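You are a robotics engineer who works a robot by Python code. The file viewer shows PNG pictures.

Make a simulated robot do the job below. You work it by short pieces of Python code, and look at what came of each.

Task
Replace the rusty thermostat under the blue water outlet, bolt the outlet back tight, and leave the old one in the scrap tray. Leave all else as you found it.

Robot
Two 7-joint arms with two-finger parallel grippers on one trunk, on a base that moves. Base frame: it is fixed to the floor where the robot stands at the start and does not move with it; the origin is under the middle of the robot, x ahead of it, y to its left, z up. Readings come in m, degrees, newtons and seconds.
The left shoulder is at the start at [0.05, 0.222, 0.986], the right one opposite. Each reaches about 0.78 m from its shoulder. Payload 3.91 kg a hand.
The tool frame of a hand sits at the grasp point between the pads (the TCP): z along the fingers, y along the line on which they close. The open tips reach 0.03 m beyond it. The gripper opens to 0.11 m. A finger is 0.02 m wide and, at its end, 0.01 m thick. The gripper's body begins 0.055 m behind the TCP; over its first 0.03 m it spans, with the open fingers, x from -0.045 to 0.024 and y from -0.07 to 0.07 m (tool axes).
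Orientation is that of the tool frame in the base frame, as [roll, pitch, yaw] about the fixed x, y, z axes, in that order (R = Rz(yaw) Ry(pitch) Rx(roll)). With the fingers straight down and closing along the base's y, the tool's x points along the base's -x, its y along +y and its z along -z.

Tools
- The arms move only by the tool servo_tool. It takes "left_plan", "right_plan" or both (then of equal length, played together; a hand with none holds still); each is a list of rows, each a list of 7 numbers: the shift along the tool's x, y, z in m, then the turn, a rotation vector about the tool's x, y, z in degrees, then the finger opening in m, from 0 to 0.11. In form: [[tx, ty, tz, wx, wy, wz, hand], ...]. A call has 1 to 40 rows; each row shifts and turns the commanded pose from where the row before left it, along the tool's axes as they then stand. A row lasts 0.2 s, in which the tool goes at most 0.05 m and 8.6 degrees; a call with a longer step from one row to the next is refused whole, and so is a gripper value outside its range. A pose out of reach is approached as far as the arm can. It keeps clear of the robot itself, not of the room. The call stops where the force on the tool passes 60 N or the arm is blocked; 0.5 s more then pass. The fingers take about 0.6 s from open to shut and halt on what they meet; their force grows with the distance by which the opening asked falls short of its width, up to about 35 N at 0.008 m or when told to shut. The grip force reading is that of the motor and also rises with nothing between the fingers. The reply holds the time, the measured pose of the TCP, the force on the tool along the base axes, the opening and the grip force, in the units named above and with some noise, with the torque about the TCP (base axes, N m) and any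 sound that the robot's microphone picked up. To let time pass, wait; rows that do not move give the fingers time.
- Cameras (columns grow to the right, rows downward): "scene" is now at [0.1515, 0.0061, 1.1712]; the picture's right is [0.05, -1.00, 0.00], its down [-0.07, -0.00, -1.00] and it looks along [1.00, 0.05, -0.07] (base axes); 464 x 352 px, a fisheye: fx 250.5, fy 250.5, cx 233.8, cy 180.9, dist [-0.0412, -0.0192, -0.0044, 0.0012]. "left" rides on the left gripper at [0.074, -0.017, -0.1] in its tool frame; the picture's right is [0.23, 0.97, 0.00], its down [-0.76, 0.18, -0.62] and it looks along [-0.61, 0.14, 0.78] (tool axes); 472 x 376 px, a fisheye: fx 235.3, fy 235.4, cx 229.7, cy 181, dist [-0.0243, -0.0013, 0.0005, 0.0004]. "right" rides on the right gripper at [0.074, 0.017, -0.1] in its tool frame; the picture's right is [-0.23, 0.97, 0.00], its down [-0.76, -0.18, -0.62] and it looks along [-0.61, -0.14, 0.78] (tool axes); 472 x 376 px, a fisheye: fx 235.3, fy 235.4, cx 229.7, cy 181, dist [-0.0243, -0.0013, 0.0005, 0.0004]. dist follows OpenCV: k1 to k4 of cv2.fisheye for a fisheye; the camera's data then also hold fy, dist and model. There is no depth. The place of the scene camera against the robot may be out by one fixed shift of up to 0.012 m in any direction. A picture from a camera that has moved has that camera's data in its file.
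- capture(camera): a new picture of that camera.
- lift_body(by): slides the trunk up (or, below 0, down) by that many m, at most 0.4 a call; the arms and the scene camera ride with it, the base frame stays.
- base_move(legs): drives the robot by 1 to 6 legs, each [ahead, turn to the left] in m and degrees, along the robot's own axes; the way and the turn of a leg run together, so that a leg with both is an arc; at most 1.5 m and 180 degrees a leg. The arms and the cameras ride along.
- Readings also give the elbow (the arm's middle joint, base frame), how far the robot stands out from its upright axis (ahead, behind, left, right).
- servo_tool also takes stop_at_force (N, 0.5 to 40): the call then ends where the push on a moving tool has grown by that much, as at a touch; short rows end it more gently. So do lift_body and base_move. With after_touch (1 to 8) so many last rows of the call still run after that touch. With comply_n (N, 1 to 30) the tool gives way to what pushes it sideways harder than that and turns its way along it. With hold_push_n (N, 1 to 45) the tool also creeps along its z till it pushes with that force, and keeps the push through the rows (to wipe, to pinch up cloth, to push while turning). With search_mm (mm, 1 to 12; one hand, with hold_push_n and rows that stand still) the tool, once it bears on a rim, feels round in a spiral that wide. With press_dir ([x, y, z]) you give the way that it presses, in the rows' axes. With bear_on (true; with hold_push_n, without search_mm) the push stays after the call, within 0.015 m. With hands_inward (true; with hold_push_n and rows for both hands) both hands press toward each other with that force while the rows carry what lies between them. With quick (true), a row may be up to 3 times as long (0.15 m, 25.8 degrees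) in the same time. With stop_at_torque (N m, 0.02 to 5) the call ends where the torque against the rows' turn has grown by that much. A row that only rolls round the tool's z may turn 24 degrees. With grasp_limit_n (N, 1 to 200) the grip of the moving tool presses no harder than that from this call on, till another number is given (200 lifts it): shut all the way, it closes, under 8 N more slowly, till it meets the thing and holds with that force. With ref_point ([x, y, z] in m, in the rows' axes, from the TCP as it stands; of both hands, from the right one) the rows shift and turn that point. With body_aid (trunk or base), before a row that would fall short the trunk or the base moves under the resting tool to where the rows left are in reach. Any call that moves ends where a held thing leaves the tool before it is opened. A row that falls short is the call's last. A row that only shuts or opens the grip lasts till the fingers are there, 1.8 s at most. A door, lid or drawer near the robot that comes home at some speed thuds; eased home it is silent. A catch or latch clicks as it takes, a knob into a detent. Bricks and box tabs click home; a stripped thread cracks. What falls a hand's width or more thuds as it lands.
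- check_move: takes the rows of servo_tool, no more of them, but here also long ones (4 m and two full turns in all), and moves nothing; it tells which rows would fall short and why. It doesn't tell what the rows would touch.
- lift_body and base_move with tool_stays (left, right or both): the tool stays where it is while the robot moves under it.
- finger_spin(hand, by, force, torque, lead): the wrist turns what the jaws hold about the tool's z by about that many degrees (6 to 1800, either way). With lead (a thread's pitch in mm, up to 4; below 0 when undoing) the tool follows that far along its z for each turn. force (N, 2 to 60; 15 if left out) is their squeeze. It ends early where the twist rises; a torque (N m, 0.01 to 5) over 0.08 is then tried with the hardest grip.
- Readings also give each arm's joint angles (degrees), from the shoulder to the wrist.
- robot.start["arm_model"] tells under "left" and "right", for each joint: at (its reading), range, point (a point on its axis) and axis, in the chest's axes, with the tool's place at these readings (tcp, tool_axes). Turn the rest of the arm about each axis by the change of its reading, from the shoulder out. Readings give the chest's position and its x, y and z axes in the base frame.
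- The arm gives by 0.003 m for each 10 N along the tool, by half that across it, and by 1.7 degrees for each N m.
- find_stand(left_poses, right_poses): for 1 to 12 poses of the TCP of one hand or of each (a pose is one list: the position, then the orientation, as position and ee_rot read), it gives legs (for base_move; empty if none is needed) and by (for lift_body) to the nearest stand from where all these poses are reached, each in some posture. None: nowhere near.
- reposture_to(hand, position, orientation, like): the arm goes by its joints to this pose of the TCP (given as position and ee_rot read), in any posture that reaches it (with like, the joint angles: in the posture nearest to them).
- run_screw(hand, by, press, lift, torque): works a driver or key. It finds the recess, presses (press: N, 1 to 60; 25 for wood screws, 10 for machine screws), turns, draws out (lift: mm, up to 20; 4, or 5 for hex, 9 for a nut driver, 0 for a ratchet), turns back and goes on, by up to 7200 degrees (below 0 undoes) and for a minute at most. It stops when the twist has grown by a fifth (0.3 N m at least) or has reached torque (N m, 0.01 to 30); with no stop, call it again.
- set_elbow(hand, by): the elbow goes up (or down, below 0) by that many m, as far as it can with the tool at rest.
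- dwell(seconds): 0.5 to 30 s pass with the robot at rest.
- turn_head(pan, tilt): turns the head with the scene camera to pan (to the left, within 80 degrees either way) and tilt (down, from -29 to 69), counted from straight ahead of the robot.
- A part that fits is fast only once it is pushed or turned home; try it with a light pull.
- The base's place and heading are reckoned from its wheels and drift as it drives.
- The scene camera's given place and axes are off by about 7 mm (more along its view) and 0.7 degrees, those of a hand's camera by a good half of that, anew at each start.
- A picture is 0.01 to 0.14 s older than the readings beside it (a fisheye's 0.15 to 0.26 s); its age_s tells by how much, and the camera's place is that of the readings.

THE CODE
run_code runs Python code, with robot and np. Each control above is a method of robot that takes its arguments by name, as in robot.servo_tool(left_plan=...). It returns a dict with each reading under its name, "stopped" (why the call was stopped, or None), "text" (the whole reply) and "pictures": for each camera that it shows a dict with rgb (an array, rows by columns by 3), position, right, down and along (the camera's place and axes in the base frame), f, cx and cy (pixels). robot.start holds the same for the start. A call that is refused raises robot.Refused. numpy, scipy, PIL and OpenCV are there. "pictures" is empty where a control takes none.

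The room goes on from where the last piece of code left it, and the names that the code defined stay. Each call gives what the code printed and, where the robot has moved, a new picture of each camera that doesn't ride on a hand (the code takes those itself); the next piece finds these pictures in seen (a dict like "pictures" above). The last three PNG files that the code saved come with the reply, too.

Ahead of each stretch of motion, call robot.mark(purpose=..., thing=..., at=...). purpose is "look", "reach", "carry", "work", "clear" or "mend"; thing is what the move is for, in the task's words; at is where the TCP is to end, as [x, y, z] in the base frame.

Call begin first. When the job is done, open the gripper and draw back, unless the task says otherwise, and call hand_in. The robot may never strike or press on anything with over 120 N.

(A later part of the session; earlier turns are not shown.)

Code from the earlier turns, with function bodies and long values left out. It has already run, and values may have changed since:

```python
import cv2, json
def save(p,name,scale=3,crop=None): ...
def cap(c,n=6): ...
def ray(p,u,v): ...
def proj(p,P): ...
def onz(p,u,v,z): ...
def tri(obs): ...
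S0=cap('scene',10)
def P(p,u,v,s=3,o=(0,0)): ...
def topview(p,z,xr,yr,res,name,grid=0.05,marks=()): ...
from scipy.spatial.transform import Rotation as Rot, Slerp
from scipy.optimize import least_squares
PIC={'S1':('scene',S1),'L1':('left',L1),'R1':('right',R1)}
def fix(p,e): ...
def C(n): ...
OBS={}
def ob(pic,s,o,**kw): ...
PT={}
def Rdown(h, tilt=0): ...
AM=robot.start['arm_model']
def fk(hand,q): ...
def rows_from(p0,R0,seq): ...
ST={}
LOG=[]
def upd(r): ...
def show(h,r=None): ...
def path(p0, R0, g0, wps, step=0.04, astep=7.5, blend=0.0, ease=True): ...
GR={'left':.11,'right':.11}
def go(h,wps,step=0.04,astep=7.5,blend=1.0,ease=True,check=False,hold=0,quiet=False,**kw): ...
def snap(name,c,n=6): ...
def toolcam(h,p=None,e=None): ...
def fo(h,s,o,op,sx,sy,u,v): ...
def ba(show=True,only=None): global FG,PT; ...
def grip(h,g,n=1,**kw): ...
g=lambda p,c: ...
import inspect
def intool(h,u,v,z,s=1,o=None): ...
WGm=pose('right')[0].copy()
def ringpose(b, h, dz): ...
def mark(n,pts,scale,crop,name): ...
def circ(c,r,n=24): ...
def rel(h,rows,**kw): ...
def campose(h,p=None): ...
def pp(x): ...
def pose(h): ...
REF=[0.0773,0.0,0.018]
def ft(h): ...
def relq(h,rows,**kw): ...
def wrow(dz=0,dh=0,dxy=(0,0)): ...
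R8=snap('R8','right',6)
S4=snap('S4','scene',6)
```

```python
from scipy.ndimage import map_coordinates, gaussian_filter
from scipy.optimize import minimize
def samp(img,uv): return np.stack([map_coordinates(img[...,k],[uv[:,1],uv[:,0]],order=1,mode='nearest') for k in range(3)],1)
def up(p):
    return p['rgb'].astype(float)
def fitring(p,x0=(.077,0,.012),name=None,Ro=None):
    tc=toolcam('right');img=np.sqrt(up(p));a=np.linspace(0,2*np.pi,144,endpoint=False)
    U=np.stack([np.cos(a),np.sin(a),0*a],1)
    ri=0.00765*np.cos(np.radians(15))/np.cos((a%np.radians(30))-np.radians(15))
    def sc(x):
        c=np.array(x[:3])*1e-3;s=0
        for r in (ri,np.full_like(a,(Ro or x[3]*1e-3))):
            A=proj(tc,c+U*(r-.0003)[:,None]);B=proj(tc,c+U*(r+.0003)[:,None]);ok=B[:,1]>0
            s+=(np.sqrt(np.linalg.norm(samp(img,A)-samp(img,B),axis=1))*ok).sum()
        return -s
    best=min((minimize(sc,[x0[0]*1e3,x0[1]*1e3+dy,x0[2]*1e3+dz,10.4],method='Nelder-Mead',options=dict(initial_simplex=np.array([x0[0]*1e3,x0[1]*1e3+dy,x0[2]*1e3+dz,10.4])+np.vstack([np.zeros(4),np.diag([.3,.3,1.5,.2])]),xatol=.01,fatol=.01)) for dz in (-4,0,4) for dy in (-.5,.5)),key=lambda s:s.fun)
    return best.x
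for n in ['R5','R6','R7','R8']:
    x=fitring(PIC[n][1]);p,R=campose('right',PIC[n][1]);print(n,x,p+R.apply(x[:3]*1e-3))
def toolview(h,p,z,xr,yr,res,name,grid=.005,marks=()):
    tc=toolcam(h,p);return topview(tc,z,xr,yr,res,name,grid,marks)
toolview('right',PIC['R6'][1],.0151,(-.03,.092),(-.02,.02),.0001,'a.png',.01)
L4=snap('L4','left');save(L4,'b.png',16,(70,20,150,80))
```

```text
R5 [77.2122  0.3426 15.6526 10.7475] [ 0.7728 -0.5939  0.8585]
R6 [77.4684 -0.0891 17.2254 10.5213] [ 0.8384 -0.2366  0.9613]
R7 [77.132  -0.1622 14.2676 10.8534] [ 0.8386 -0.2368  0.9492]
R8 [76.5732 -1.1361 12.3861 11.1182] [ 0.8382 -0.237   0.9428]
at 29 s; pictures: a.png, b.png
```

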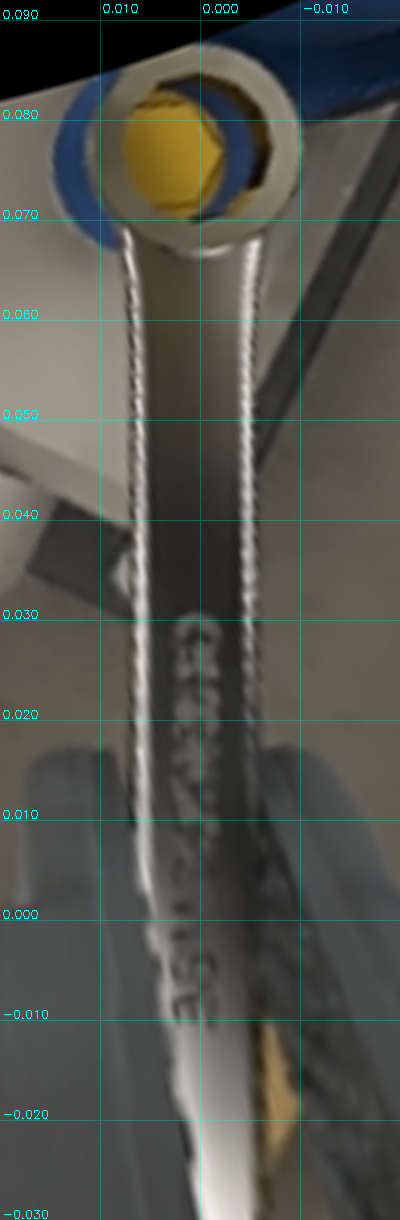

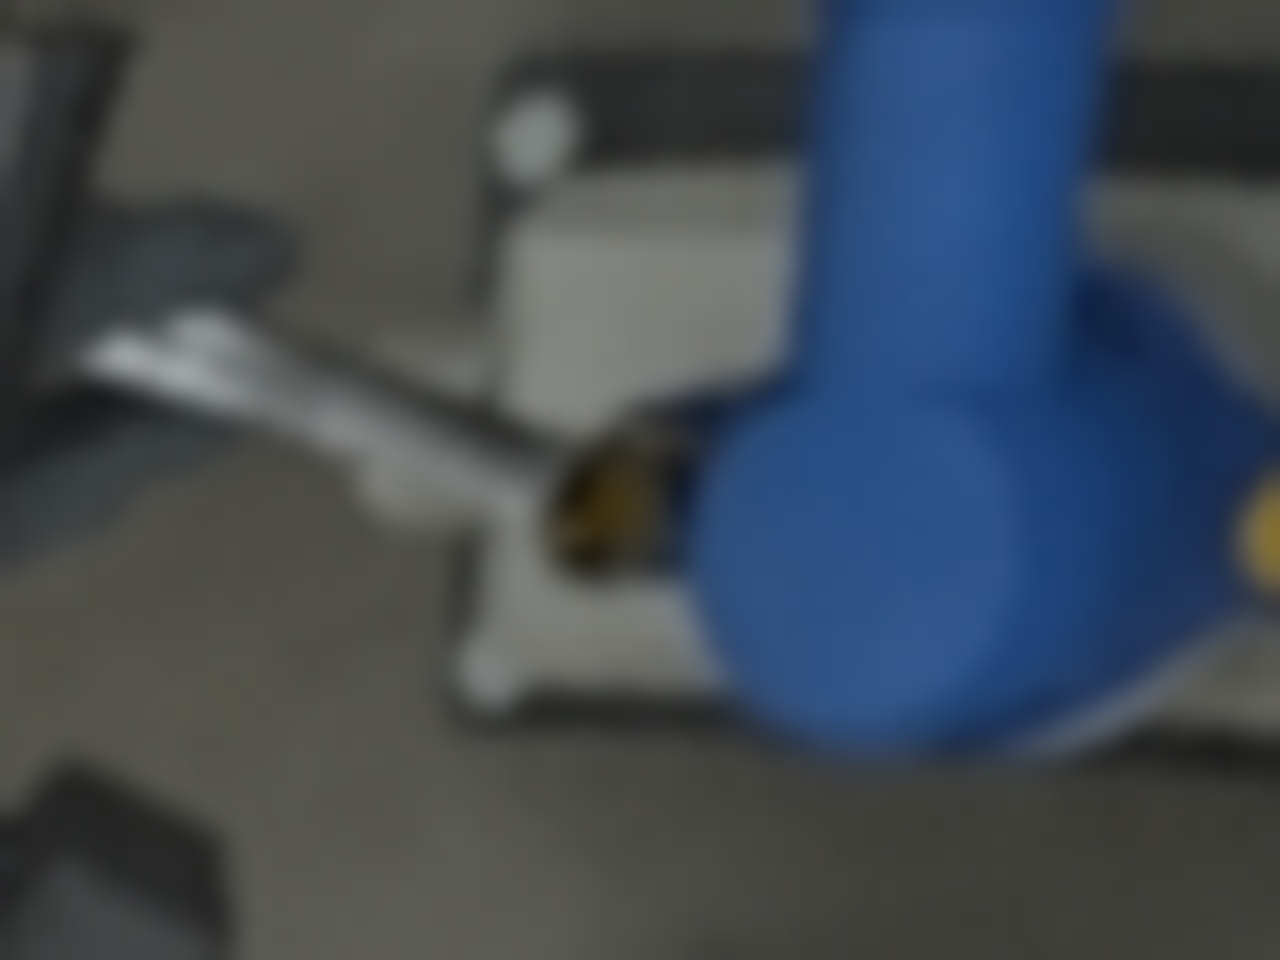

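```python
REF=[0.0769,0.0,0.0115]
r0=np.array(wrow(0,2.5))+[.0002,0,0,0,-1.5,0]
relq('right',[r0]*2,ref_point=REF)
relq('right',[wrow(0,2.5)]*2+[[0]*6],ref_point=REF)
R9=snap('R9','right',6);S4=snap('S4','scene',6)
save(R9,'c.png',16,(150,0,230,60));save(S4,'a.png',20,(205,135,265,180))
```

```text
t 30.1 [ 0.8344 -0.3129  0.9616] [-179.6     4.48   85.79] ref [ 0.8398 -0.2374  0.9441] [ 3.29  0.85 -1.17] [-0.01  0.16  0.05] 0.0123  
t 30.4 [ 0.8344 -0.3132  0.9617] [-179.56    4.46   85.79] ref [ 0.8399 -0.2376  0.9442] [ 1.73  0.67 -0.44] [-0.01  0.12  0.02] 0.0123
at 30 s; pictures: scene, c.png, a.png
```

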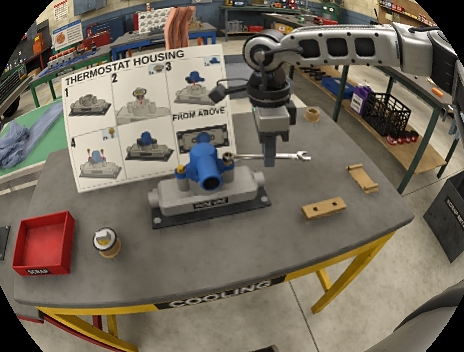

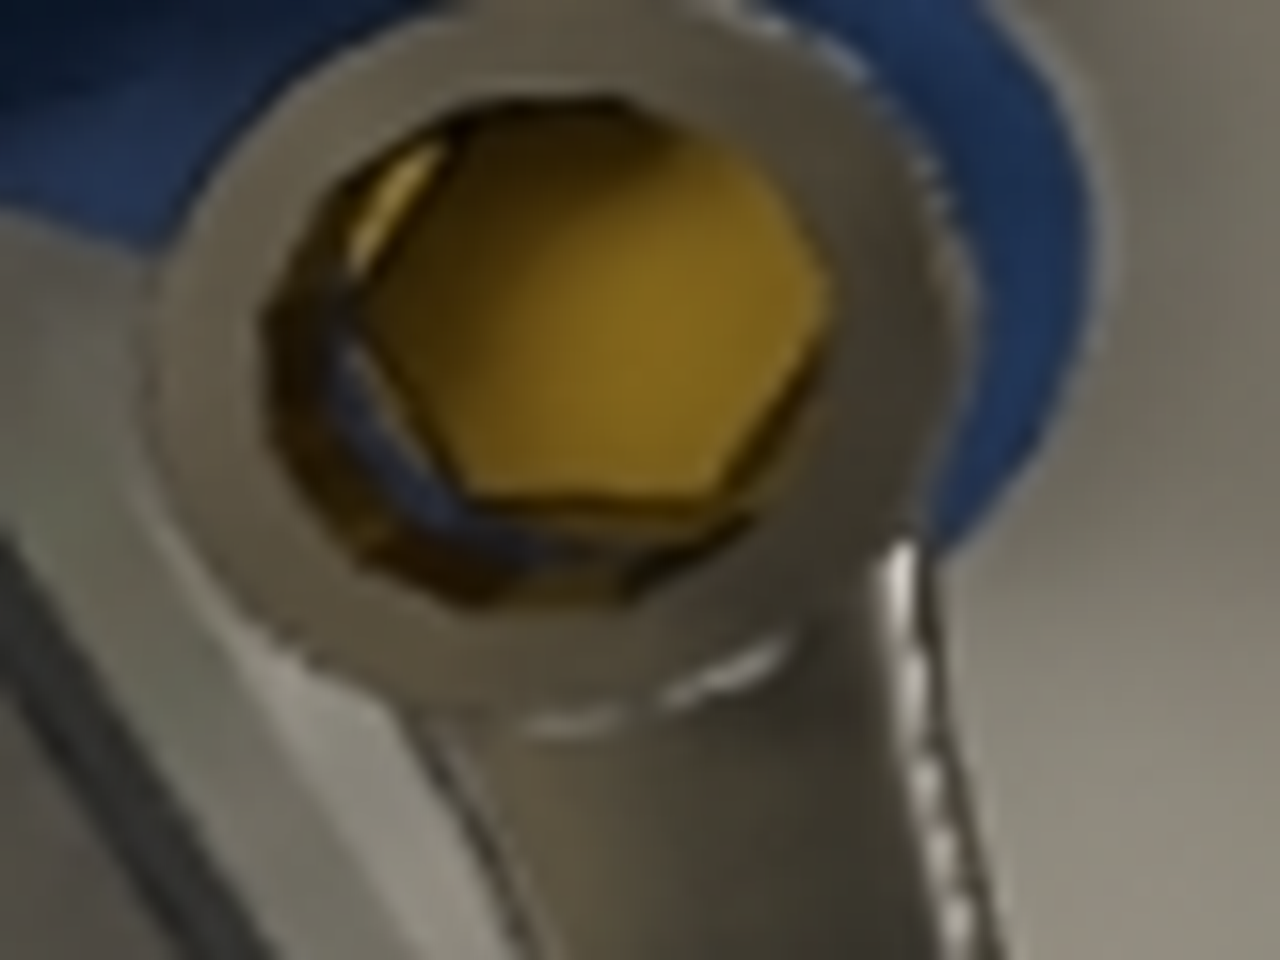

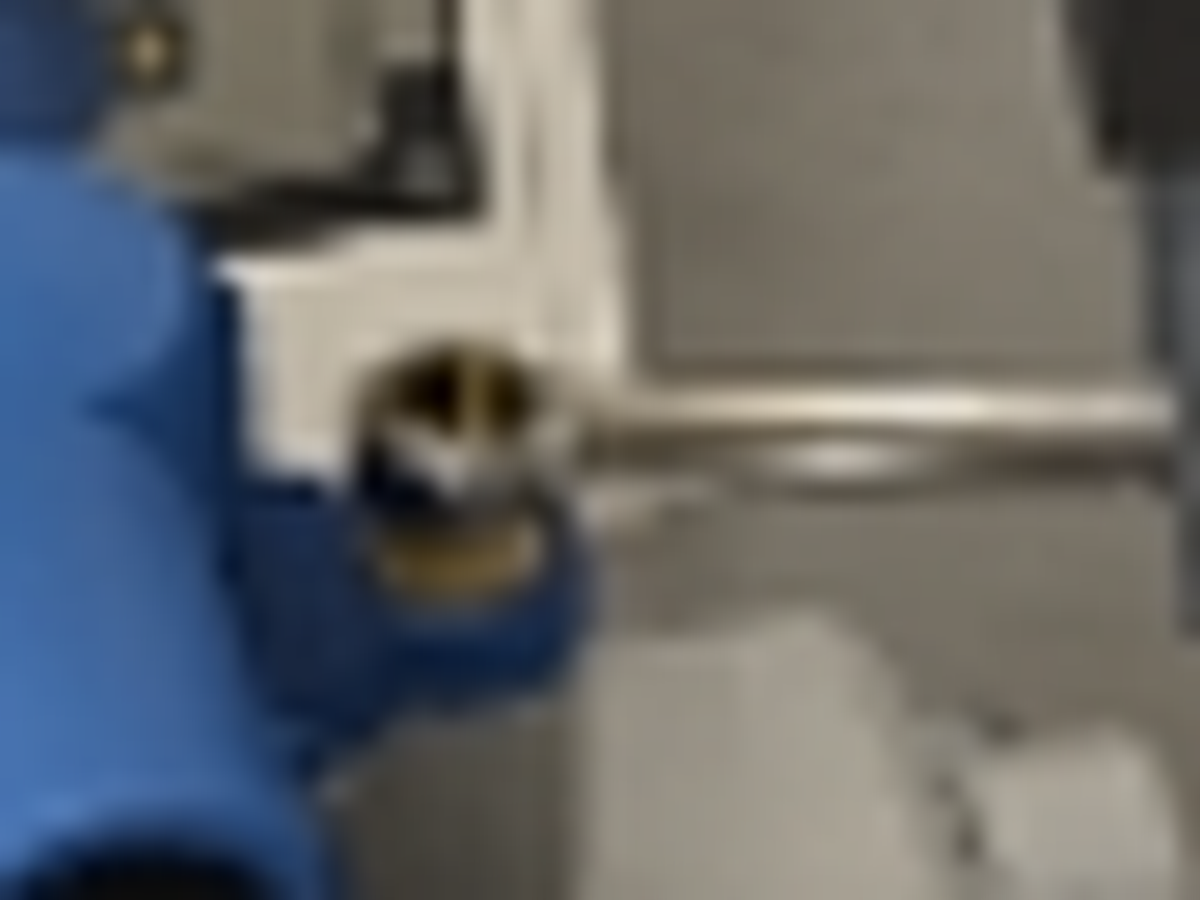

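```python
print(LOG[-2]['text']);print(LOG[-1]['text']);pp(pose('right'))
print(robot.check_move(right_plan=[[0,.0034,0,0,0,-2.5,0]]*16)['text'])
```

```text
clock: 30.1
left_position: [0.8045, -0.006, 1.2819]
left_ee_rot: [180.0, 0.0, -172.5]
left_contact_force: [0.0, -0.1, -0.2]
left_wrist_torque: [0.0, 0.01, 0.03]
left_opening: 0.1101
left_gripper_force: 0.2
left_joint angles: [134.3, 13.7, -105.1, 48.8, -54.3, 115.2, -142.5]
left_elbow: [0.5763, 0.107, 1.3356]
right_position: [0.8349, -0.3131, 0.9624]
right_ee_rot: [-179.5, 4.7, 85.7]
right_contact_force: [1.1, 3.3, 0.9]
right_wrist_torque: [0.16, -0.03, -0.05]
right_opening: 0.0123
right_gripper_force: 35.6
right_joint angles: [-66.0, 146.8, 59.5, 94.6, -72.3, 77.1, -24.7]
right_elbow: [0.686, -0.5263, 1.2311]
right joints allow a turn about the tool's z of: [0.0, 0.0]
trunk travel left (down, up): [-0.378, 0.105]
robot x, y, heading: [0.3491, -0.1969, 7.5]
stands out: [0.529, 0.293, 0.344, 0.444]
chest position: [0.35, -0.1982, 1.1359]
chest axes: [[0.9914, 0.131, 0.0], [-0.131, 0.9914, -0.0001], [0.0, 0.0001, 1.0]]
head pan, tilt: [-15.0, 44.9]
clock: 30.4
left_position: [0.8045, -0.006, 1.282]
left_ee_rot: [180.0, 0.0, -172.6]
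left_contact_force: [-0.3, -1.5, 0.2]
left_wrist_torque: [-0.01, -0.02, 0.01]
left_opening: 0.1101
left_gripper_force: 0.1
left_joint angles: [134.3, 13.7, -105.1, 48.8, -54.3, 115.2, -142.5]
left_elbow: [0.5763, 0.107, 1.3356]
right_position: [0.835, -0.3134, 0.9626]
right_ee_rot: [-179.5, 4.7, 85.7]
right_contact_force: [0.8, 1.7, 0.3]
right_wrist_torque: [0.12, -0.02, -0.02]
right_opening: 0.0123
right_gripper_force: 35.0
right_joint angles: [-66.0, 146.7, 59.5, 94.6, -72.2, 77.1, -24.8]
right_elbow: [0.687, -0.5278, 1.2315]
right hand out of reach, approached as far as the arm can: row 1 (row 1: joint 1, 2 at its end (1 is at the shoulder); short by 0.005 m and 3.0 degrees)
right joints allow a turn about the tool's z of: [190.0, -140.0]
trunk travel left (down, up): [-0.378, 0.105]
robot x, y, heading: [0.3491, -0.1969, 7.5]
stands out: [0.529, 0.293, 0.344, 0.444]
chest position: [0.35, -0.1981, 1.136]
chest axes: [[0.9914, 0.131, -0.0001], [-0.131, 0.9914, -0.0002], [0.0, 0.0002, 1.0]]
head pan, tilt: [-15.0, 44.9]
[ 0.8344 -0.3132  0.9617] [-179.56    4.46   85.79]
right hand would fall short: row 3, 5, 7, 9, 11, 13, 15 (row 3: joint 1, 2 at its end (1 is at the shoulder); short by 0.005 m and 3.0 degrees; another posture of the arm reaches the last pose; with body_aid the robot looks for a place from which the rows are in reach)
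at 30 s; pictures: scene
```

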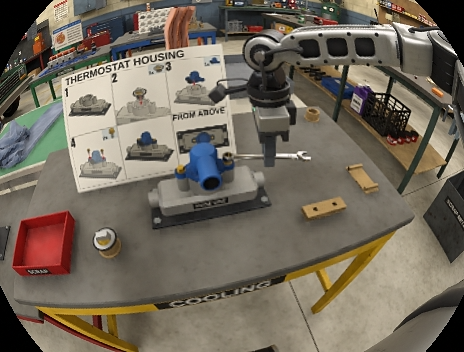

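```python
def chest(): return np.array(ST['chest position']),np.array(ST['chest axes']).T
def ik(h,p,R,q0,dz=0,wm=1.0):
    c,M=chest();c=c+[0,0,dz];pc=M.T@(np.array(p)-c);Rc=M.T@R.as_matrix();rg=np.array(AM[h]['range'])
    def res(q):
        P_,R_,_=fk(h,q);m=np.minimum(q-rg[:,0],rg[:,1]-q)
        return np.concatenate([(P_-pc)*2000,Rot.from_matrix(R_.T@Rc).as_rotvec()*300,wm*np.exp(-m/12),(q-q0)*1e-3])
    s=least_squares(res,np.array(q0,float));q=s.x
    return q,np.minimum(q-rg[:,0],rg[:,1]-q).min(),np.linalg.norm(s.fun[:3])/2
qn=[100,35,-100,90,-70,75,0];qf=ST['right_joint angles']
tests={'rest':(WGm,Rdown(188))}
for h in (38,68,98,128): tests['R%d'%h]=ringpose(PT['bR'],h,0)
for h in (-110,-82,-52,-22): tests['L%d'%h]=ringpose(PT['bL'],h,0)
tests['spinR']=(PT['bR']+[0,0,.025],Rdown(98));tests['spinL']=(PT['bL']+[0,0,.025],Rdown(98));tests['hR']=(PT['hR']+[0,0,.04],Rdown(98))
for k,(p,R) in tests.items():
    hd=R.as_euler('xyz',degrees=True)[2]; hd=hd+360 if hd<-150 else hd
    for q0 in (qn,qf):
        q,m,e=ik('right',p,R,list(q0[:6])+[45-hd]);print(k,q.round(0),round(m),round(e,1),end=' | ')
    print()
ob('S1',10,(140,130),sp=(716,536));ob('R1',10,(280,35),sp=(872,268));ob('L1',10,(85,5),sp=(458,115))
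ob('S1',3,(0,0),cTR=(666,132),cBL=(234,579));ob('R1',3,(0,0),cBL=(1303,326),cBR=(944,375));ob('L1',3,(0,0),cBL=(818,323),cBR=(322,248))
ba(only=['sp','cBL','cBR']);print(onz(C('S1'),*OBS['cTR']['S1'],1.05),onz(C('S1'),*OBS['cTR']['S1'],1.08),tri([(C('S1'),*OBS['cTR']['S1']),(S0,314,181.5)]))
```

```text
rest [  87.   70. -100.   84.  -90.   78. -166.] 6 0.0 | rest [ -59.  120.   29.   84.  -69.   60. -170.] 2 0.0 | 
R38 [ 107.   39. -108.  109.  -80.   79.   37.] 35 0.0 | R38 [-61. 146.  56. 109. -72.  68.  34.] 1 0.0 | 
R68 [ 106.   41. -109.  103.  -80.   80.   -1.] 35 0.0 | R68 [-61. 145.  53. 103. -70.  68.  -4.] 2 0.0 | 
R98 [ 105.   38. -109.   93.  -79.   80.  -38.] 35 0.0 | R98 [-63. 147.  53.  93. -67.  69. -42.] 0 0.0 | 
R128 [ 103.   32. -109.   81.  -77.   80.  -74.] 35 0.0 | R128 [-68. 152.  57.  81. -66.  72. -77.] -5 0.0 | 
L-110 [ 112.  -13. -133.   53.  -42.   71.  166.] 6 0.0 | L-110 [-86. 183.  86.  56. -85.  87. 176.] -36 2.3 | 
L-82 [ 104.   -4. -111.   65.  -67.   77.  153.] 19 0.0 | L-82 [-85. 181.  85.  66. -84.  87. 156.] -34 1.5 | 
L-52 [ 101.    2. -102.   79.  -77.   81.  134.] 25 0.0 | L-52 [-83. 177.  83.  79. -82.  85. 134.] -30 0.6 | 
L-22 [ 104.    9. -104.   91.  -76.   78.  109.] 32 0.0 | L-22 [-79. 171.  80.  91. -80.  81. 109.] -24 0.2 | 
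spinR [ 106.   26. -108.   89.  -75.   79.  -31.] 36 0.0 | spinR [-70. 156.  65.  89. -70.  75. -33.] -9 0.0 | 
spinL [ 104.   11. -107.   79.  -73.   80.  -26.] 34 0.0 | spinL [-78. 168.  77.  79. -77.  82. -26.] -21 0.2 | 
hR [  94.   71. -105.  115.  -94.   79.  -46.] 29 0.0 | hR [-47. 126.  23. 115. -78.  55. -48.] 19 0.0 | 
scene [-3.599   4.8203 -5.1829] [ 0.0724 -0.0767 -0.3468] sd [1.4 2.7 1.1] [0.32 0.16 0.15]
left [ 4.7187  5.2121 -1.2226] [0.3115 0.3571 0.4135] sd [0.5 0.5 0.7] [0.15 0.15 0.08]
right [ 1.486  -0.5094  5.6843] [-0.3017 -0.0447  0.1146] sd [0.3 0.4 0.7] [0.1 0.1 0.1]
finger [0.0097 0.03   0.0008] [[-0.2, 0.3], [-0.1, 0.6], [-0.1, -0.1], [-0.4, -0.1], [-0.0, 0.2], [0.1, -0.3], [-0.1, 0.1], [0.1, 0.1], [0.4, -0.3], [0.1, -0.1]]
sp [ 0.7614 -0.2022  0.9582] [0.7 0.6 1.3] {'S1': (0.1, 0.2), 'R1': (0.4, 0.1), 'L1': (-0.1, 0.0)}
cBL [0.8822 0.1439 0.8454] [1.6 1.6 2.6] {'S1': (0.1, -0.1), 'R1': (0.1, -0.3), 'L1': (0.1, 0.1)}
cBR [ 0.9374 -0.2647  0.8602] [1.2 0.9 2.1] {'R1': (0.1, 0.3), 'L1': (0.1, -0.4)}
[ 1.3217 -0.2679  1.05  ] [ 1.1913 -0.2577  1.08  ] (array([ 1.0894, -0.2505,  1.1024]), [array([0.3, 0.4]), array([-0.2, -0.2])])
at 30 s; pictures: none, as the robot has not moved
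```

```python
c,M=chest()
RING=np.array([0.0765,0.0,0.0075]);TILT=-5.6
def ringpose(b,h,dz):
    R=Rdown(h,TILT); return (np.array(b)+[0,0,dz]-R.apply(RING),R)
for A in ([0.72,-0.50,1.03],[0.74,-0.46,1.03],[0.70,-0.54,1.03]):
    qa,m,e=ik('right',A,Rdown(98,TILT),qf)
    B=ringpose(PT['bR'],98,.085)
    qb,m,e=ik('right',*B,qn[:6]+[-40]);print(qa.round(),qb.round())
    for t in np.linspace(0,1,7):
        P_,R_,_=fk('right',qa+(qb-qa)*t);print('  ',c+M@P_,(M@R_)[:,2].round(2))
print(inspect.signature(robot.reposture_to))
```

```text
[-10. 115.  15. 124. -71.  84. -52.] [ 120.   32. -115.   89.  -68.   87.  -40.]
   [ 0.72 -0.5   1.03] [ 0.01 -0.1  -1.  ]
   [ 0.727  -0.5255  1.0095] [ 0.02  0.15 -0.99]
   [ 0.7465 -0.4969  0.9799] [-0.02  0.38 -0.92]
   [ 0.7735 -0.4299  0.9665] [-0.1   0.49 -0.86]
   [ 0.7954 -0.3568  0.974 ] [-0.19  0.44 -0.88]
   [ 0.8158 -0.3108  0.9956] [-0.17  0.22 -0.96]
   [ 0.8493 -0.3112  1.0419] [ 0.01 -0.1  -1.  ]
[-28. 118.  35. 122. -71.  84. -45.] [ 120.   32. -115.   89.  -68.   87.  -40.]
   [ 0.74 -0.46  1.03] [ 0.01 -0.1  -1.  ]
   [ 0.742  -0.5237  1.0219] [ 0.03  0.11 -0.99]
   [ 0.7515 -0.5173  0.9873] [ 0.01  0.36 -0.93]
   [ 0.7763 -0.4507  0.9647] [-0.07  0.51 -0.85]
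   [ 0.7981 -0.3651  0.9698] [-0.18  0.49 -0.85]
   [ 0.8158 -0.3087  0.9925] [-0.18  0.26 -0.95]
   [ 0.8493 -0.3112  1.0419] [ 0.01 -0.1  -1.  ]
[ 11. 115.  -7. 126. -72.  83. -60.] [ 120.   32. -115.   89.  -68.   87.  -40.]
   [ 0.7  -0.54  1.03] [ 0.01 -0.1  -1.  ]
   [ 0.7156 -0.5351  1.0014] [ 0.01  0.17 -0.99]
   [ 0.7431 -0.4919  0.9762] [-0.03  0.37 -0.93]
   [ 0.7726 -0.4261  0.9683] [-0.11  0.45 -0.89]
   [ 0.7962 -0.3612  0.9772] [-0.18  0.38 -0.91]
   [ 0.8185 -0.319   0.9989] [-0.14  0.18 -0.97]
   [ 0.8493 -0.3112  1.0419] [ 0.01 -0.1  -1.  ]
(**given)
at 30 s; pictures: none, as the robot has not moved
```

```python
B=ringpose(PT['bR'],98,.085)
robot.mark(purpose='mend',thing='the wrench, to the right bolt of the outlet',at=list(ringpose(PT['bR'],98,0.012)[0]))
p,R=pose('right')
go('right',[(p+[0,0,.04],R),([0.72,-0.50,1.05],Rdown(98,TILT))])
r=upd(robot.reposture_to(hand='right',position=list(B[0]),orientation=list(B[1].as_euler('xyz',degrees=True)),like=[112,33,-108,89,-74,90,-40]));show('right')
```

```text
t 32.6 p [0.7207, -0.498, 1.0525] rot [-179.8, 6.3, 98.0] F [0.5, -0.2, -0.7] T [0.02, 0.0, 0.02] open 0.0123 gf 34.7 
  q [-34.5, 103.8, 51.2, 123.0, -76.4, 101.2, -47.6] chest z 1.1363 stopped None
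  >> right joints allow a turn about the tool's z of: [220.0, -120.0]
Traceback (most recent call last):
  File "code35", line 6, in <module>
    r=upd(robot.reposture_to(hand='right',position=list(B[0]),orientation=list(B[1].as_euler('xyz',degrees=True)),like=[112,33,-108,89,-74,90,-40]));show('right')
          ~~~~~~~~~~~~~~~~~~^^^^^^^^^^^^^^^^^^^^^^^^^^^^^^^^^^^^^^^^^^^^^^^^^^^^^^^^^^^^^^^^^^^^^^^^^^^^^^^^^^^^^^^^^^^^^^^^^^^^^^^^^^^^^^^^^^^^^^^
Refused: it found no way there; nothing moved
at 33 s; pictures: scene
```

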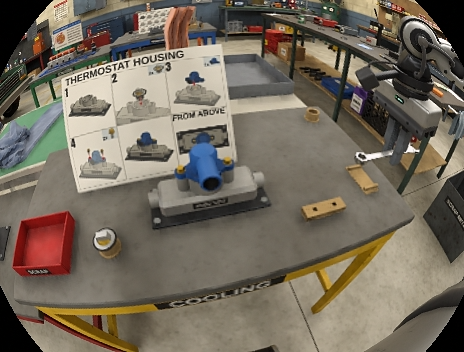

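```python
qa=np.array(ST['right_joint angles'])
for Bp in ([0.74,-0.47,1.04],[0.76,-0.44,1.03],[0.78,-0.41,1.02]):
    qb,m,e=ik('right',Bp,Rdown(98,TILT),[100,60,-95,115,-80,90,-45])
    zs=[(c+M@fk('right',qa+(qb-qa)*t)[0]) for t in np.linspace(0,1,11)]
    print(qb.round(),np.min(zs,0),np.max(zs,0))
```

```text
[ 134.   70. -121.  121.  -77.   97.  -44.] [ 0.7079 -0.5297  1.0113] [ 0.7408 -0.4564  1.0514]
[ 128.   63. -119.  117.  -76.   93.  -41.] [ 0.7123 -0.5274  0.9994] [ 0.7608 -0.424   1.0514]
[ 123.   56. -116.  113.  -76.   90.  -39.] [ 0.7151 -0.5266  0.9883] [ 0.7808 -0.3926  1.0514]
at 33 s; pictures: none, as the robot has not moved
```

```python
r=upd(robot.reposture_to(hand='right',position=[0.78,-0.41,1.02],orientation=list(Rdown(98,TILT).as_euler('xyz',degrees=True)),like=[123,56,-116,113,-76,90,-39]));show('right')
assert ST['right_joint angles'][1]<90
go('right',[ringpose(PT['bR'],98,.035),ringpose(PT['bR'],98,.0125)],step=.025,hold=2)
R10=snap('R10','right',6);S4=snap('S4','scene',6)
save(R10,'c.png',16,(150,0,230,60));save(S4,'a.png',20,(205,135,265,180));pp(pose('right'))
```

```text
Traceback (most recent call last):
  File "code37", line 2, in <module>
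    r=upd(robot.reposture_to(hand='right',position=[0.78,-0.41,1.02],orientation=list(Rdown(98,TILT).as_euler('xyz',degrees=True)),like=[123,56,-116,113,-76,90,-39]));show('right')
          ~~~~~~~~~~~~~~~~~~^^^^^^^^^^^^^^^^^^^^^^^^^^^^^^^^^^^^^^^^^^^^^^^^^^^^^^^^^^^^^^^^^^^^^^^^^^^^^^^^^^^^^^^^^^^^^^^^^^^^^^^^^^^^^^^^^^^^^^^^^^^^^^^^^^^^^^^^^
Refused: it found no way there; nothing moved
at 33 s; pictures: scene
```

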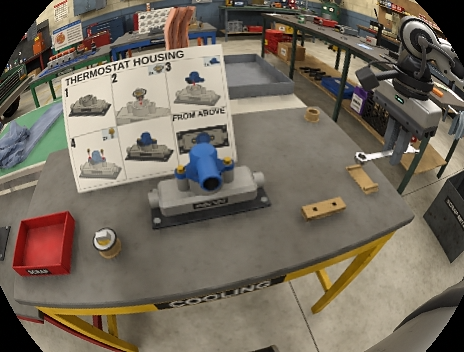

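```python
ok=False
for Bp in ([0.78,-0.41,1.05],[0.76,-0.44,1.05],[0.74,-0.47,1.05],[0.72,-0.50,1.05],[0.74,-0.53,1.05]):
    for q0 in ([120,60,-110,115,-80,95,-45],[90,60,-95,115,-95,95,-45],[60,60,-70,115,-105,100,-45]):
        qb,m,e=ik('right',Bp,Rdown(98,TILT),q0,wm=0)
        try:
            r=upd(robot.reposture_to(hand='right',position=Bp,orientation=[180.,5.6,98.],like=[float(a) for a in qb]));ok=True;print('ok',Bp,qb);break
        except robot.Refused as ex: print(Bp,qb.round(),ex)
    if ok:break
show('right')
```

```text
[0.78, -0.41, 1.05] [ 121.   57. -108.  111.  -75.   96.  -39.] it found no way there; nothing moved
[0.78, -0.41, 1.05] [103.  58. -86. 111. -81. 106. -37.] it found no way there; nothing moved
[0.78, -0.41, 1.05] [ 82.  54. -59. 111. -89. 119. -36.] it found no way there; nothing moved
[0.76, -0.44, 1.05] [ 123.   64. -109.  116.  -76.   99.  -41.] it found no way there; nothing moved
[0.76, -0.44, 1.05] [104.  65. -85. 116. -81. 107. -39.] it found no way there; nothing moved
[0.76, -0.44, 1.05] [ 80.  62. -57. 116. -87. 118. -38.] it found no way there; nothing moved
[0.74, -0.47, 1.05] [ 125.   72. -108.  120.  -77.  102.  -44.] it found no way there; nothing moved
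[0.74, -0.47, 1.05] [104.  72. -84. 120. -81. 108. -42.] it found no way there; nothing moved
[0.74, -0.47, 1.05] [ 79.  69. -55. 120. -85. 117. -41.] it found no way there; nothing moved
[0.72, -0.5, 1.05] [ 126.   79. -107.  123.  -79.  106.  -47.] it found no way there; nothing moved
[0.72, -0.5, 1.05] [104.  80. -83. 123. -80. 110. -46.] it found no way there; nothing moved
[0.72, -0.5, 1.05] [ 77.  77. -54. 123. -83. 115. -45.] it found no way there; nothing moved
[0.74, -0.53, 1.05] [ 125.   81. -108.  117.  -82.  106.  -55.] it found no way there; nothing moved
[0.74, -0.53, 1.05] [103.  81. -84. 117. -84. 110. -54.] it found no way there; nothing moved
[0.74, -0.53, 1.05] [ 77.  79. -54. 117. -86. 115. -54.] it found no way there; nothing moved
t 32.6 p [0.7207, -0.498, 1.0525] rot [-179.8, 6.3, 98.0] F [0.5, -0.2, -0.7] T [0.02, 0.0, 0.02] open 0.0123 gf 34.7 
  q [-34.5, 103.8, 51.2, 123.0, -76.4, 101.2, -47.6] chest z 1.1363 stopped None
  >> right joints allow a turn about the tool's z of: [220.0, -120.0]
at 33 s; pictures: scene
```

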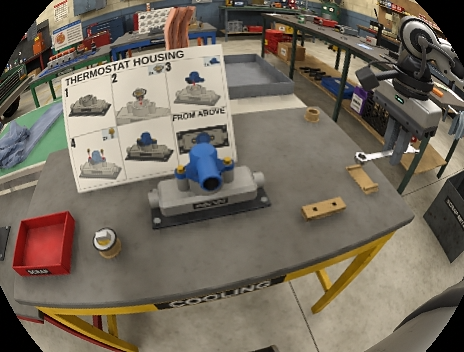

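```python
for q2 in (90,80,70):
    q=qa.copy();q[1]=q2;P_,R_,pts=fk('right',q);print(q2,c+M@pts[5]-[0,0,.19],c+M@pts[3])
p,R=pose('right')
def chk(w):
    seq=path(p,R,0,[(a,b,0) for a,b in w],.04,8,1.0)
    seq+= [(*ringpose(PT['bR'],130,.035),0)]
    return len(seq),robot.check_move(right_plan=rows_from(p,R,seq))['text'][:150]
for via in ([0.68,-0.52,1.0],[0.65,-0.53,0.98],[0.62,-0.55,0.97],[0.68,-0.58,0.97],[0.70,-0.54,0.95],[0.63,-0.6,0.95]):
    print(via,chk([(via,Rdown(98,TILT)),([.78,-.42,.96],Rdown(98,TILT)),ringpose(PT['bR'],98,.03)]))
```

```text
90 [ 0.7081 -0.5339  1.0243] [ 0.4867 -0.7044  1.1419]
80 [ 0.6954 -0.5703  0.9991] [ 0.4573 -0.7064  1.0991]
70 [ 0.6789 -0.6014  0.9694] [ 0.4273 -0.6995  1.0572]
[0.68, -0.52, 1.0] (12, 'right hand would fall short: row 12 (row 12: joint 1, 2 at its end (1 is at the shoulder); short by 0.043 m and 32.0 degrees; another posture of the a')
[0.65, -0.53, 0.98] (14, 'every row is in reach')
[0.62, -0.55, 0.97] (15, 'right hand would fall short: row 15 (row 15: joint 1, 2 at its end (1 is at the shoulder); short by 0.043 m and 32.0 degrees; another posture of the a')
[0.68, -0.58, 0.97] (15, 'right hand would fall short: row 15 (row 15: joint 1, 2 at its end (1 is at the shoulder); short by 0.043 m and 32.0 degrees; another posture of the a')
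[0.7, -0.54, 0.95] (13, 'right hand would fall short: row 13 (row 13: joint 1, 2 at its end (1 is at the shoulder); short by 0.043 m and 32.0 degrees; another posture of the a')
[0.63, -0.6, 0.95] (17, 'every row is in reach')
at 33 s; pictures: scene
```

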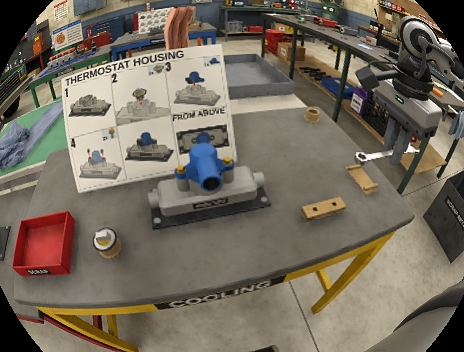

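```python
import time
t0=time.time()
for z in (1.0,0.97):
  for x in (0.63,0.65,0.67,0.69):
    print(z,x,[('Y' if 'every' in chk([([x,y,z],Rdown(98,TILT)),([.78,-.42,.97],Rdown(98,TILT)),ringpose(PT['bR'],98,.03)])[1] else '.') for y in (-.50,-.52,-.54,-.56,-.58,-.60)])
print(time.time()-t0)
```

```text
1.0 0.63 ['.', 'Y', '.', '.', '.', '.']
1.0 0.65 ['.', '.', '.', '.', '.', 'Y']
1.0 0.67 ['.', '.', '.', 'Y', '.', 'Y']
1.0 0.69 ['.', '.', '.', '.', 'Y', 'Y']
0.97 0.63 ['.', '.', '.', 'Y', 'Y', 'Y']
0.97 0.65 ['.', '.', '.', 'Y', 'Y', 'Y']
0.97 0.67 ['.', '.', '.', '.', 'Y', 'Y']
0.97 0.69 ['.', '.', '.', '.', '.', '.']
23.756207704544067
at 33 s; pictures: scene
```

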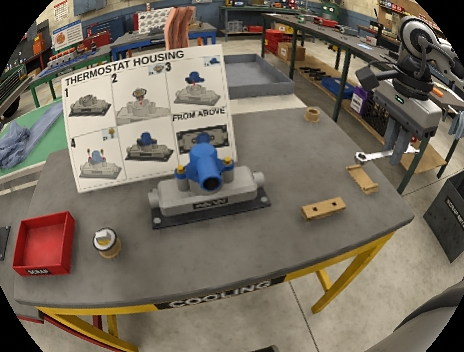

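```python
w=[([.655,-.59,.975],Rdown(98,TILT)),([.78,-.42,.985],Rdown(98,TILT)),ringpose(PT['bR'],98,.025),ringpose(PT['bR'],98,.0125)]
res=chk(w);print(res)
assert 'every' in res[1]
go('right',w,astep=8,hold=2)
R10=snap('R10','right',6);S4=snap('S4','scene',6)
save(R10,'c.png',16,(150,0,230,60));save(S4,'a.png',20,(205,135,265,180));pp(pose('right'));pp(w[-1])
```

```text
(16, 'every row is in reach')
t 37.4 p [0.8504, -0.3111, 0.9708] rot [-179.9, 5.5, 98.0] F [-0.7, 0.5, -0.3] T [-0.03, -0.03, 0.01] open 0.0123 gf 34.7 
  q [76.5, 33.5, -66.4, 91.7, -104.7, 110.7, -37.4] chest z 1.1348 stopped None
  >> left_mean force: [-0.08, 0.14, -0.14]
  >> right_mean force: [0.19, 0.25, -1.25]
  >> right joints allow a turn about the tool's z of: [210.0, -130.0]
[ 0.8487 -0.3119  0.9691] [-179.91    5.59   98.1 ]
[ 0.8493 -0.3112  0.9694] [180.    5.6  98. ]
at 37 s; pictures: scene, c.png, a.png
```

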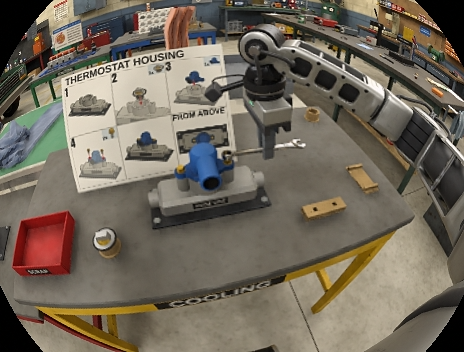

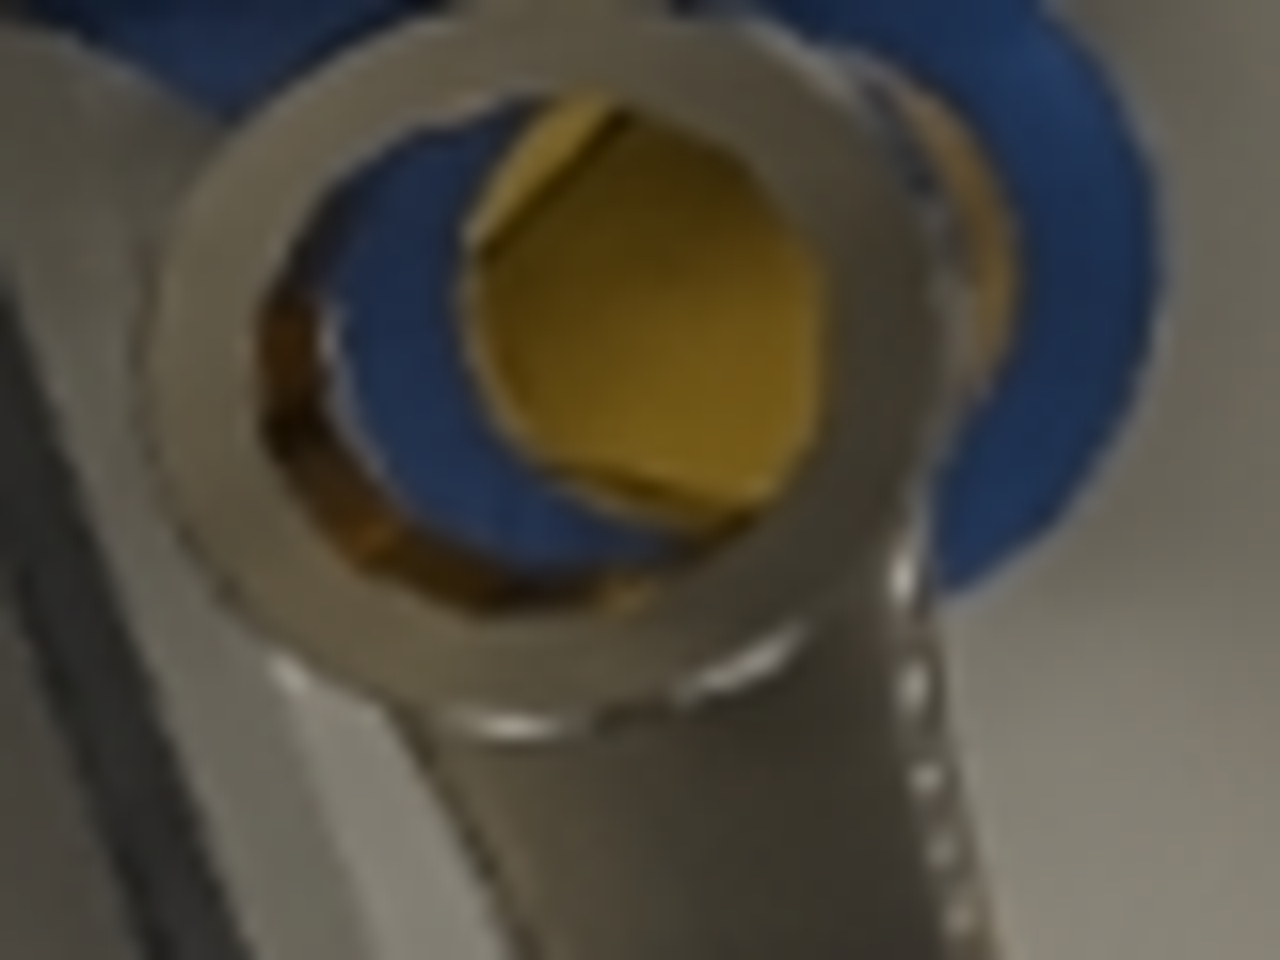

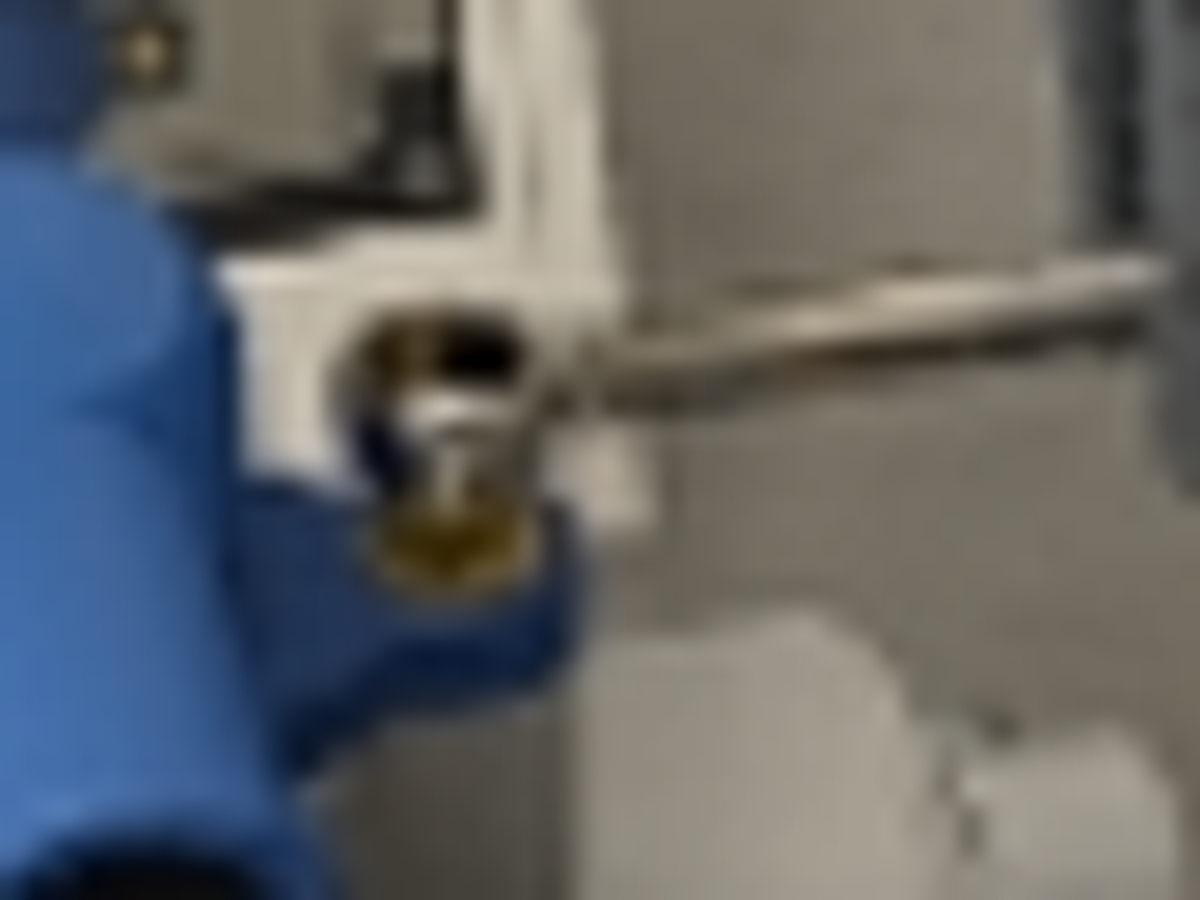

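```python
def hexpts(c,a0,r,n=7):
    V=np.array([np.array(c)+r*np.array([np.cos(a),np.sin(a),0]) for a in np.radians(a0+60*np.arange(7))])
    t=np.linspace(.1,.9,n)[:,None]
    return np.concatenate([V[i]*(1-t)+V[i+1]*t for i in range(6)])
def ringpts(x,y,z,r,n=72,poly=False):
    a=np.linspace(0,2*np.pi,n,endpoint=False);th=np.arctan2(.0151-z,.077)
    if poly: r=r*np.cos(np.radians(15))/np.cos((a%np.radians(30))-np.radians(15))
    return np.array([x,y,z])+Rot.from_euler('y',th).apply(np.stack([r*np.cos(a),r*np.sin(a),0*a],1))
def fitring2(p,c0):
    tc=toolcam('right');img=np.sqrt(up(p))
    def sc(x):
        s=0
        for r,poly in ((.00765,True),(.0107,False)):
            A=proj(tc,ringpts(x[0]*1e-3,x[1]*1e-3,c0[2],r-.0003,144,poly));B=proj(tc,ringpts(x[0]*1e-3,x[1]*1e-3,c0[2],r+.0003,144,poly))
            s+=(np.sqrt(np.linalg.norm(samp(img,A)-samp(img,B),axis=1))*(B[:,1]>0)).sum()
        return -s
    g=[(c0[0]*1e3+a,c0[1]*1e3+b) for a in np.arange(-1.2,1.3,.3) for b in np.arange(-1.2,1.3,.3)]
    x=np.array(min(g,key=sc));x=minimize(sc,x,method='Nelder-Mead',options=dict(initial_simplex=x+np.array([[0,0],[.15,0],[0,.15]]),xatol=.01)).x
    return np.array([x[0]*1e-3,x[1]*1e-3,c0[2]])
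def fithex(n,b0,a0=None,ring=None,rad=.0072,span=2.4):
    cam=C(n);img=up(cam);Y=np.log(img[...,0:1].repeat(3,2)+5);yl=((img[...,0]-img[...,2])/(img[...,0]+img[...,2]+10))[...,None].repeat(3,2)
    mask=np.ones(img.shape)
    if ring is not None:
        mask=np.zeros(img.shape,np.uint8);cv2.fillPoly(mask,[np.round(proj(toolcam('right'),ringpts(*ring,.0072,24,True))*16).astype(np.int32)],(1,1,1),shift=4);mask=mask.astype(float)
    def sc(x):
        c_=np.array(b0)+[x[0]*1e-3,x[1]*1e-3,0]
        E=proj(cam,hexpts(c_,x[2],rad));I=proj(cam,hexpts(c_,x[2],rad-.0007));O=proj(cam,hexpts(c_,x[2],rad+.0007))
        f=lambda im,u:map_coordinates(im[...,0],[u[:,1],u[:,0]],order=1,mode='nearest')
        m=f(mask,E)*(E[:,1]>0);e=f(Y,E)
        return -(m*np.clip(f(yl,I)*2,-1,1)*(np.clip(f(Y,I)-e,-.4,.4)+np.clip(f(Y,O)-e,-.1,.4))*(f(yl,I)>0)).sum()
    As=np.arange(0,60,6) if a0 is None else [a0-5,a0,a0+5]
    g=[(a,b,t) for a in np.arange(-span,span+.1,.4) for b in np.arange(-span,span+.1,.4) for t in As]
    x=np.array(min(g,key=sc),float);x=minimize(sc,x,method='Nelder-Mead',options=dict(initial_simplex=x+np.vstack([np.zeros(3),np.diag([.2,.2,3])]),xatol=.01)).x
    return np.array(b0)+[x[0]*1e-3,x[1]*1e-3,0],x[2]%60
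def aim(n,b0,a0=None,name='c.png'):
    global RING
    p,R=campose('right',PIC[n][1]);RING=fitring2(PIC[n][1],RING)
    b,a=fithex(n,b0,a0,RING);rc=p+R.apply(RING);h=R.as_euler('xyz',degrees=True)[2]
    print('ring',RING,'world',rc,'bolt',b,'corner heading',round(a,1),'off mm',((b-rc)*1e3).round(2),'heading',round(h,1),'rel',round((h-a+30)%60-30,1))
    mark(n,list(hexpts(b,a,.0072,4))+list(p+R.apply(ringpts(*RING,.00765,12)))+list(p+R.apply(ringpts(*RING,.0107,24))),14,(150,0,230,60),name)
    return b,a,rc
RING=np.array([.0763,-.0004,.0075])
b,a,rc=aim('R10',onz(*P(C('R10'),690,315,16,(150,0)),PT['bR'][2]),38)
for n in ['R6','R7','R8','R9']: print(n,fithex(n,PT['bR'],38,fitring2(PIC[n][1],{'R6':[.0772,.0004,.0151],'R7':[.077,0,.013]}.get(n,RING))))
```

```text
ring [ 0.0762 -0.0004  0.0075] world [ 0.8377 -0.2376  0.9542] bolt [ 0.8399 -0.2384  0.942 ] corner heading 35.1 off mm [  2.2   -0.82 -12.23] heading 98.1 rel 3.0
R6 (array([ 0.8393, -0.2367,  0.942 ]), np.float64(39.20863121822443))
R7 (array([ 0.8403, -0.2365,  0.942 ]), np.float64(35.933724903321405))
R8 (array([ 0.8399, -0.2368,  0.942 ]), np.float64(34.45384728647104))
R9 (array([ 0.8408, -0.237 ,  0.942 ]), np.float64(36.36315551625381))
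at 37 s; pictures: c.png
```

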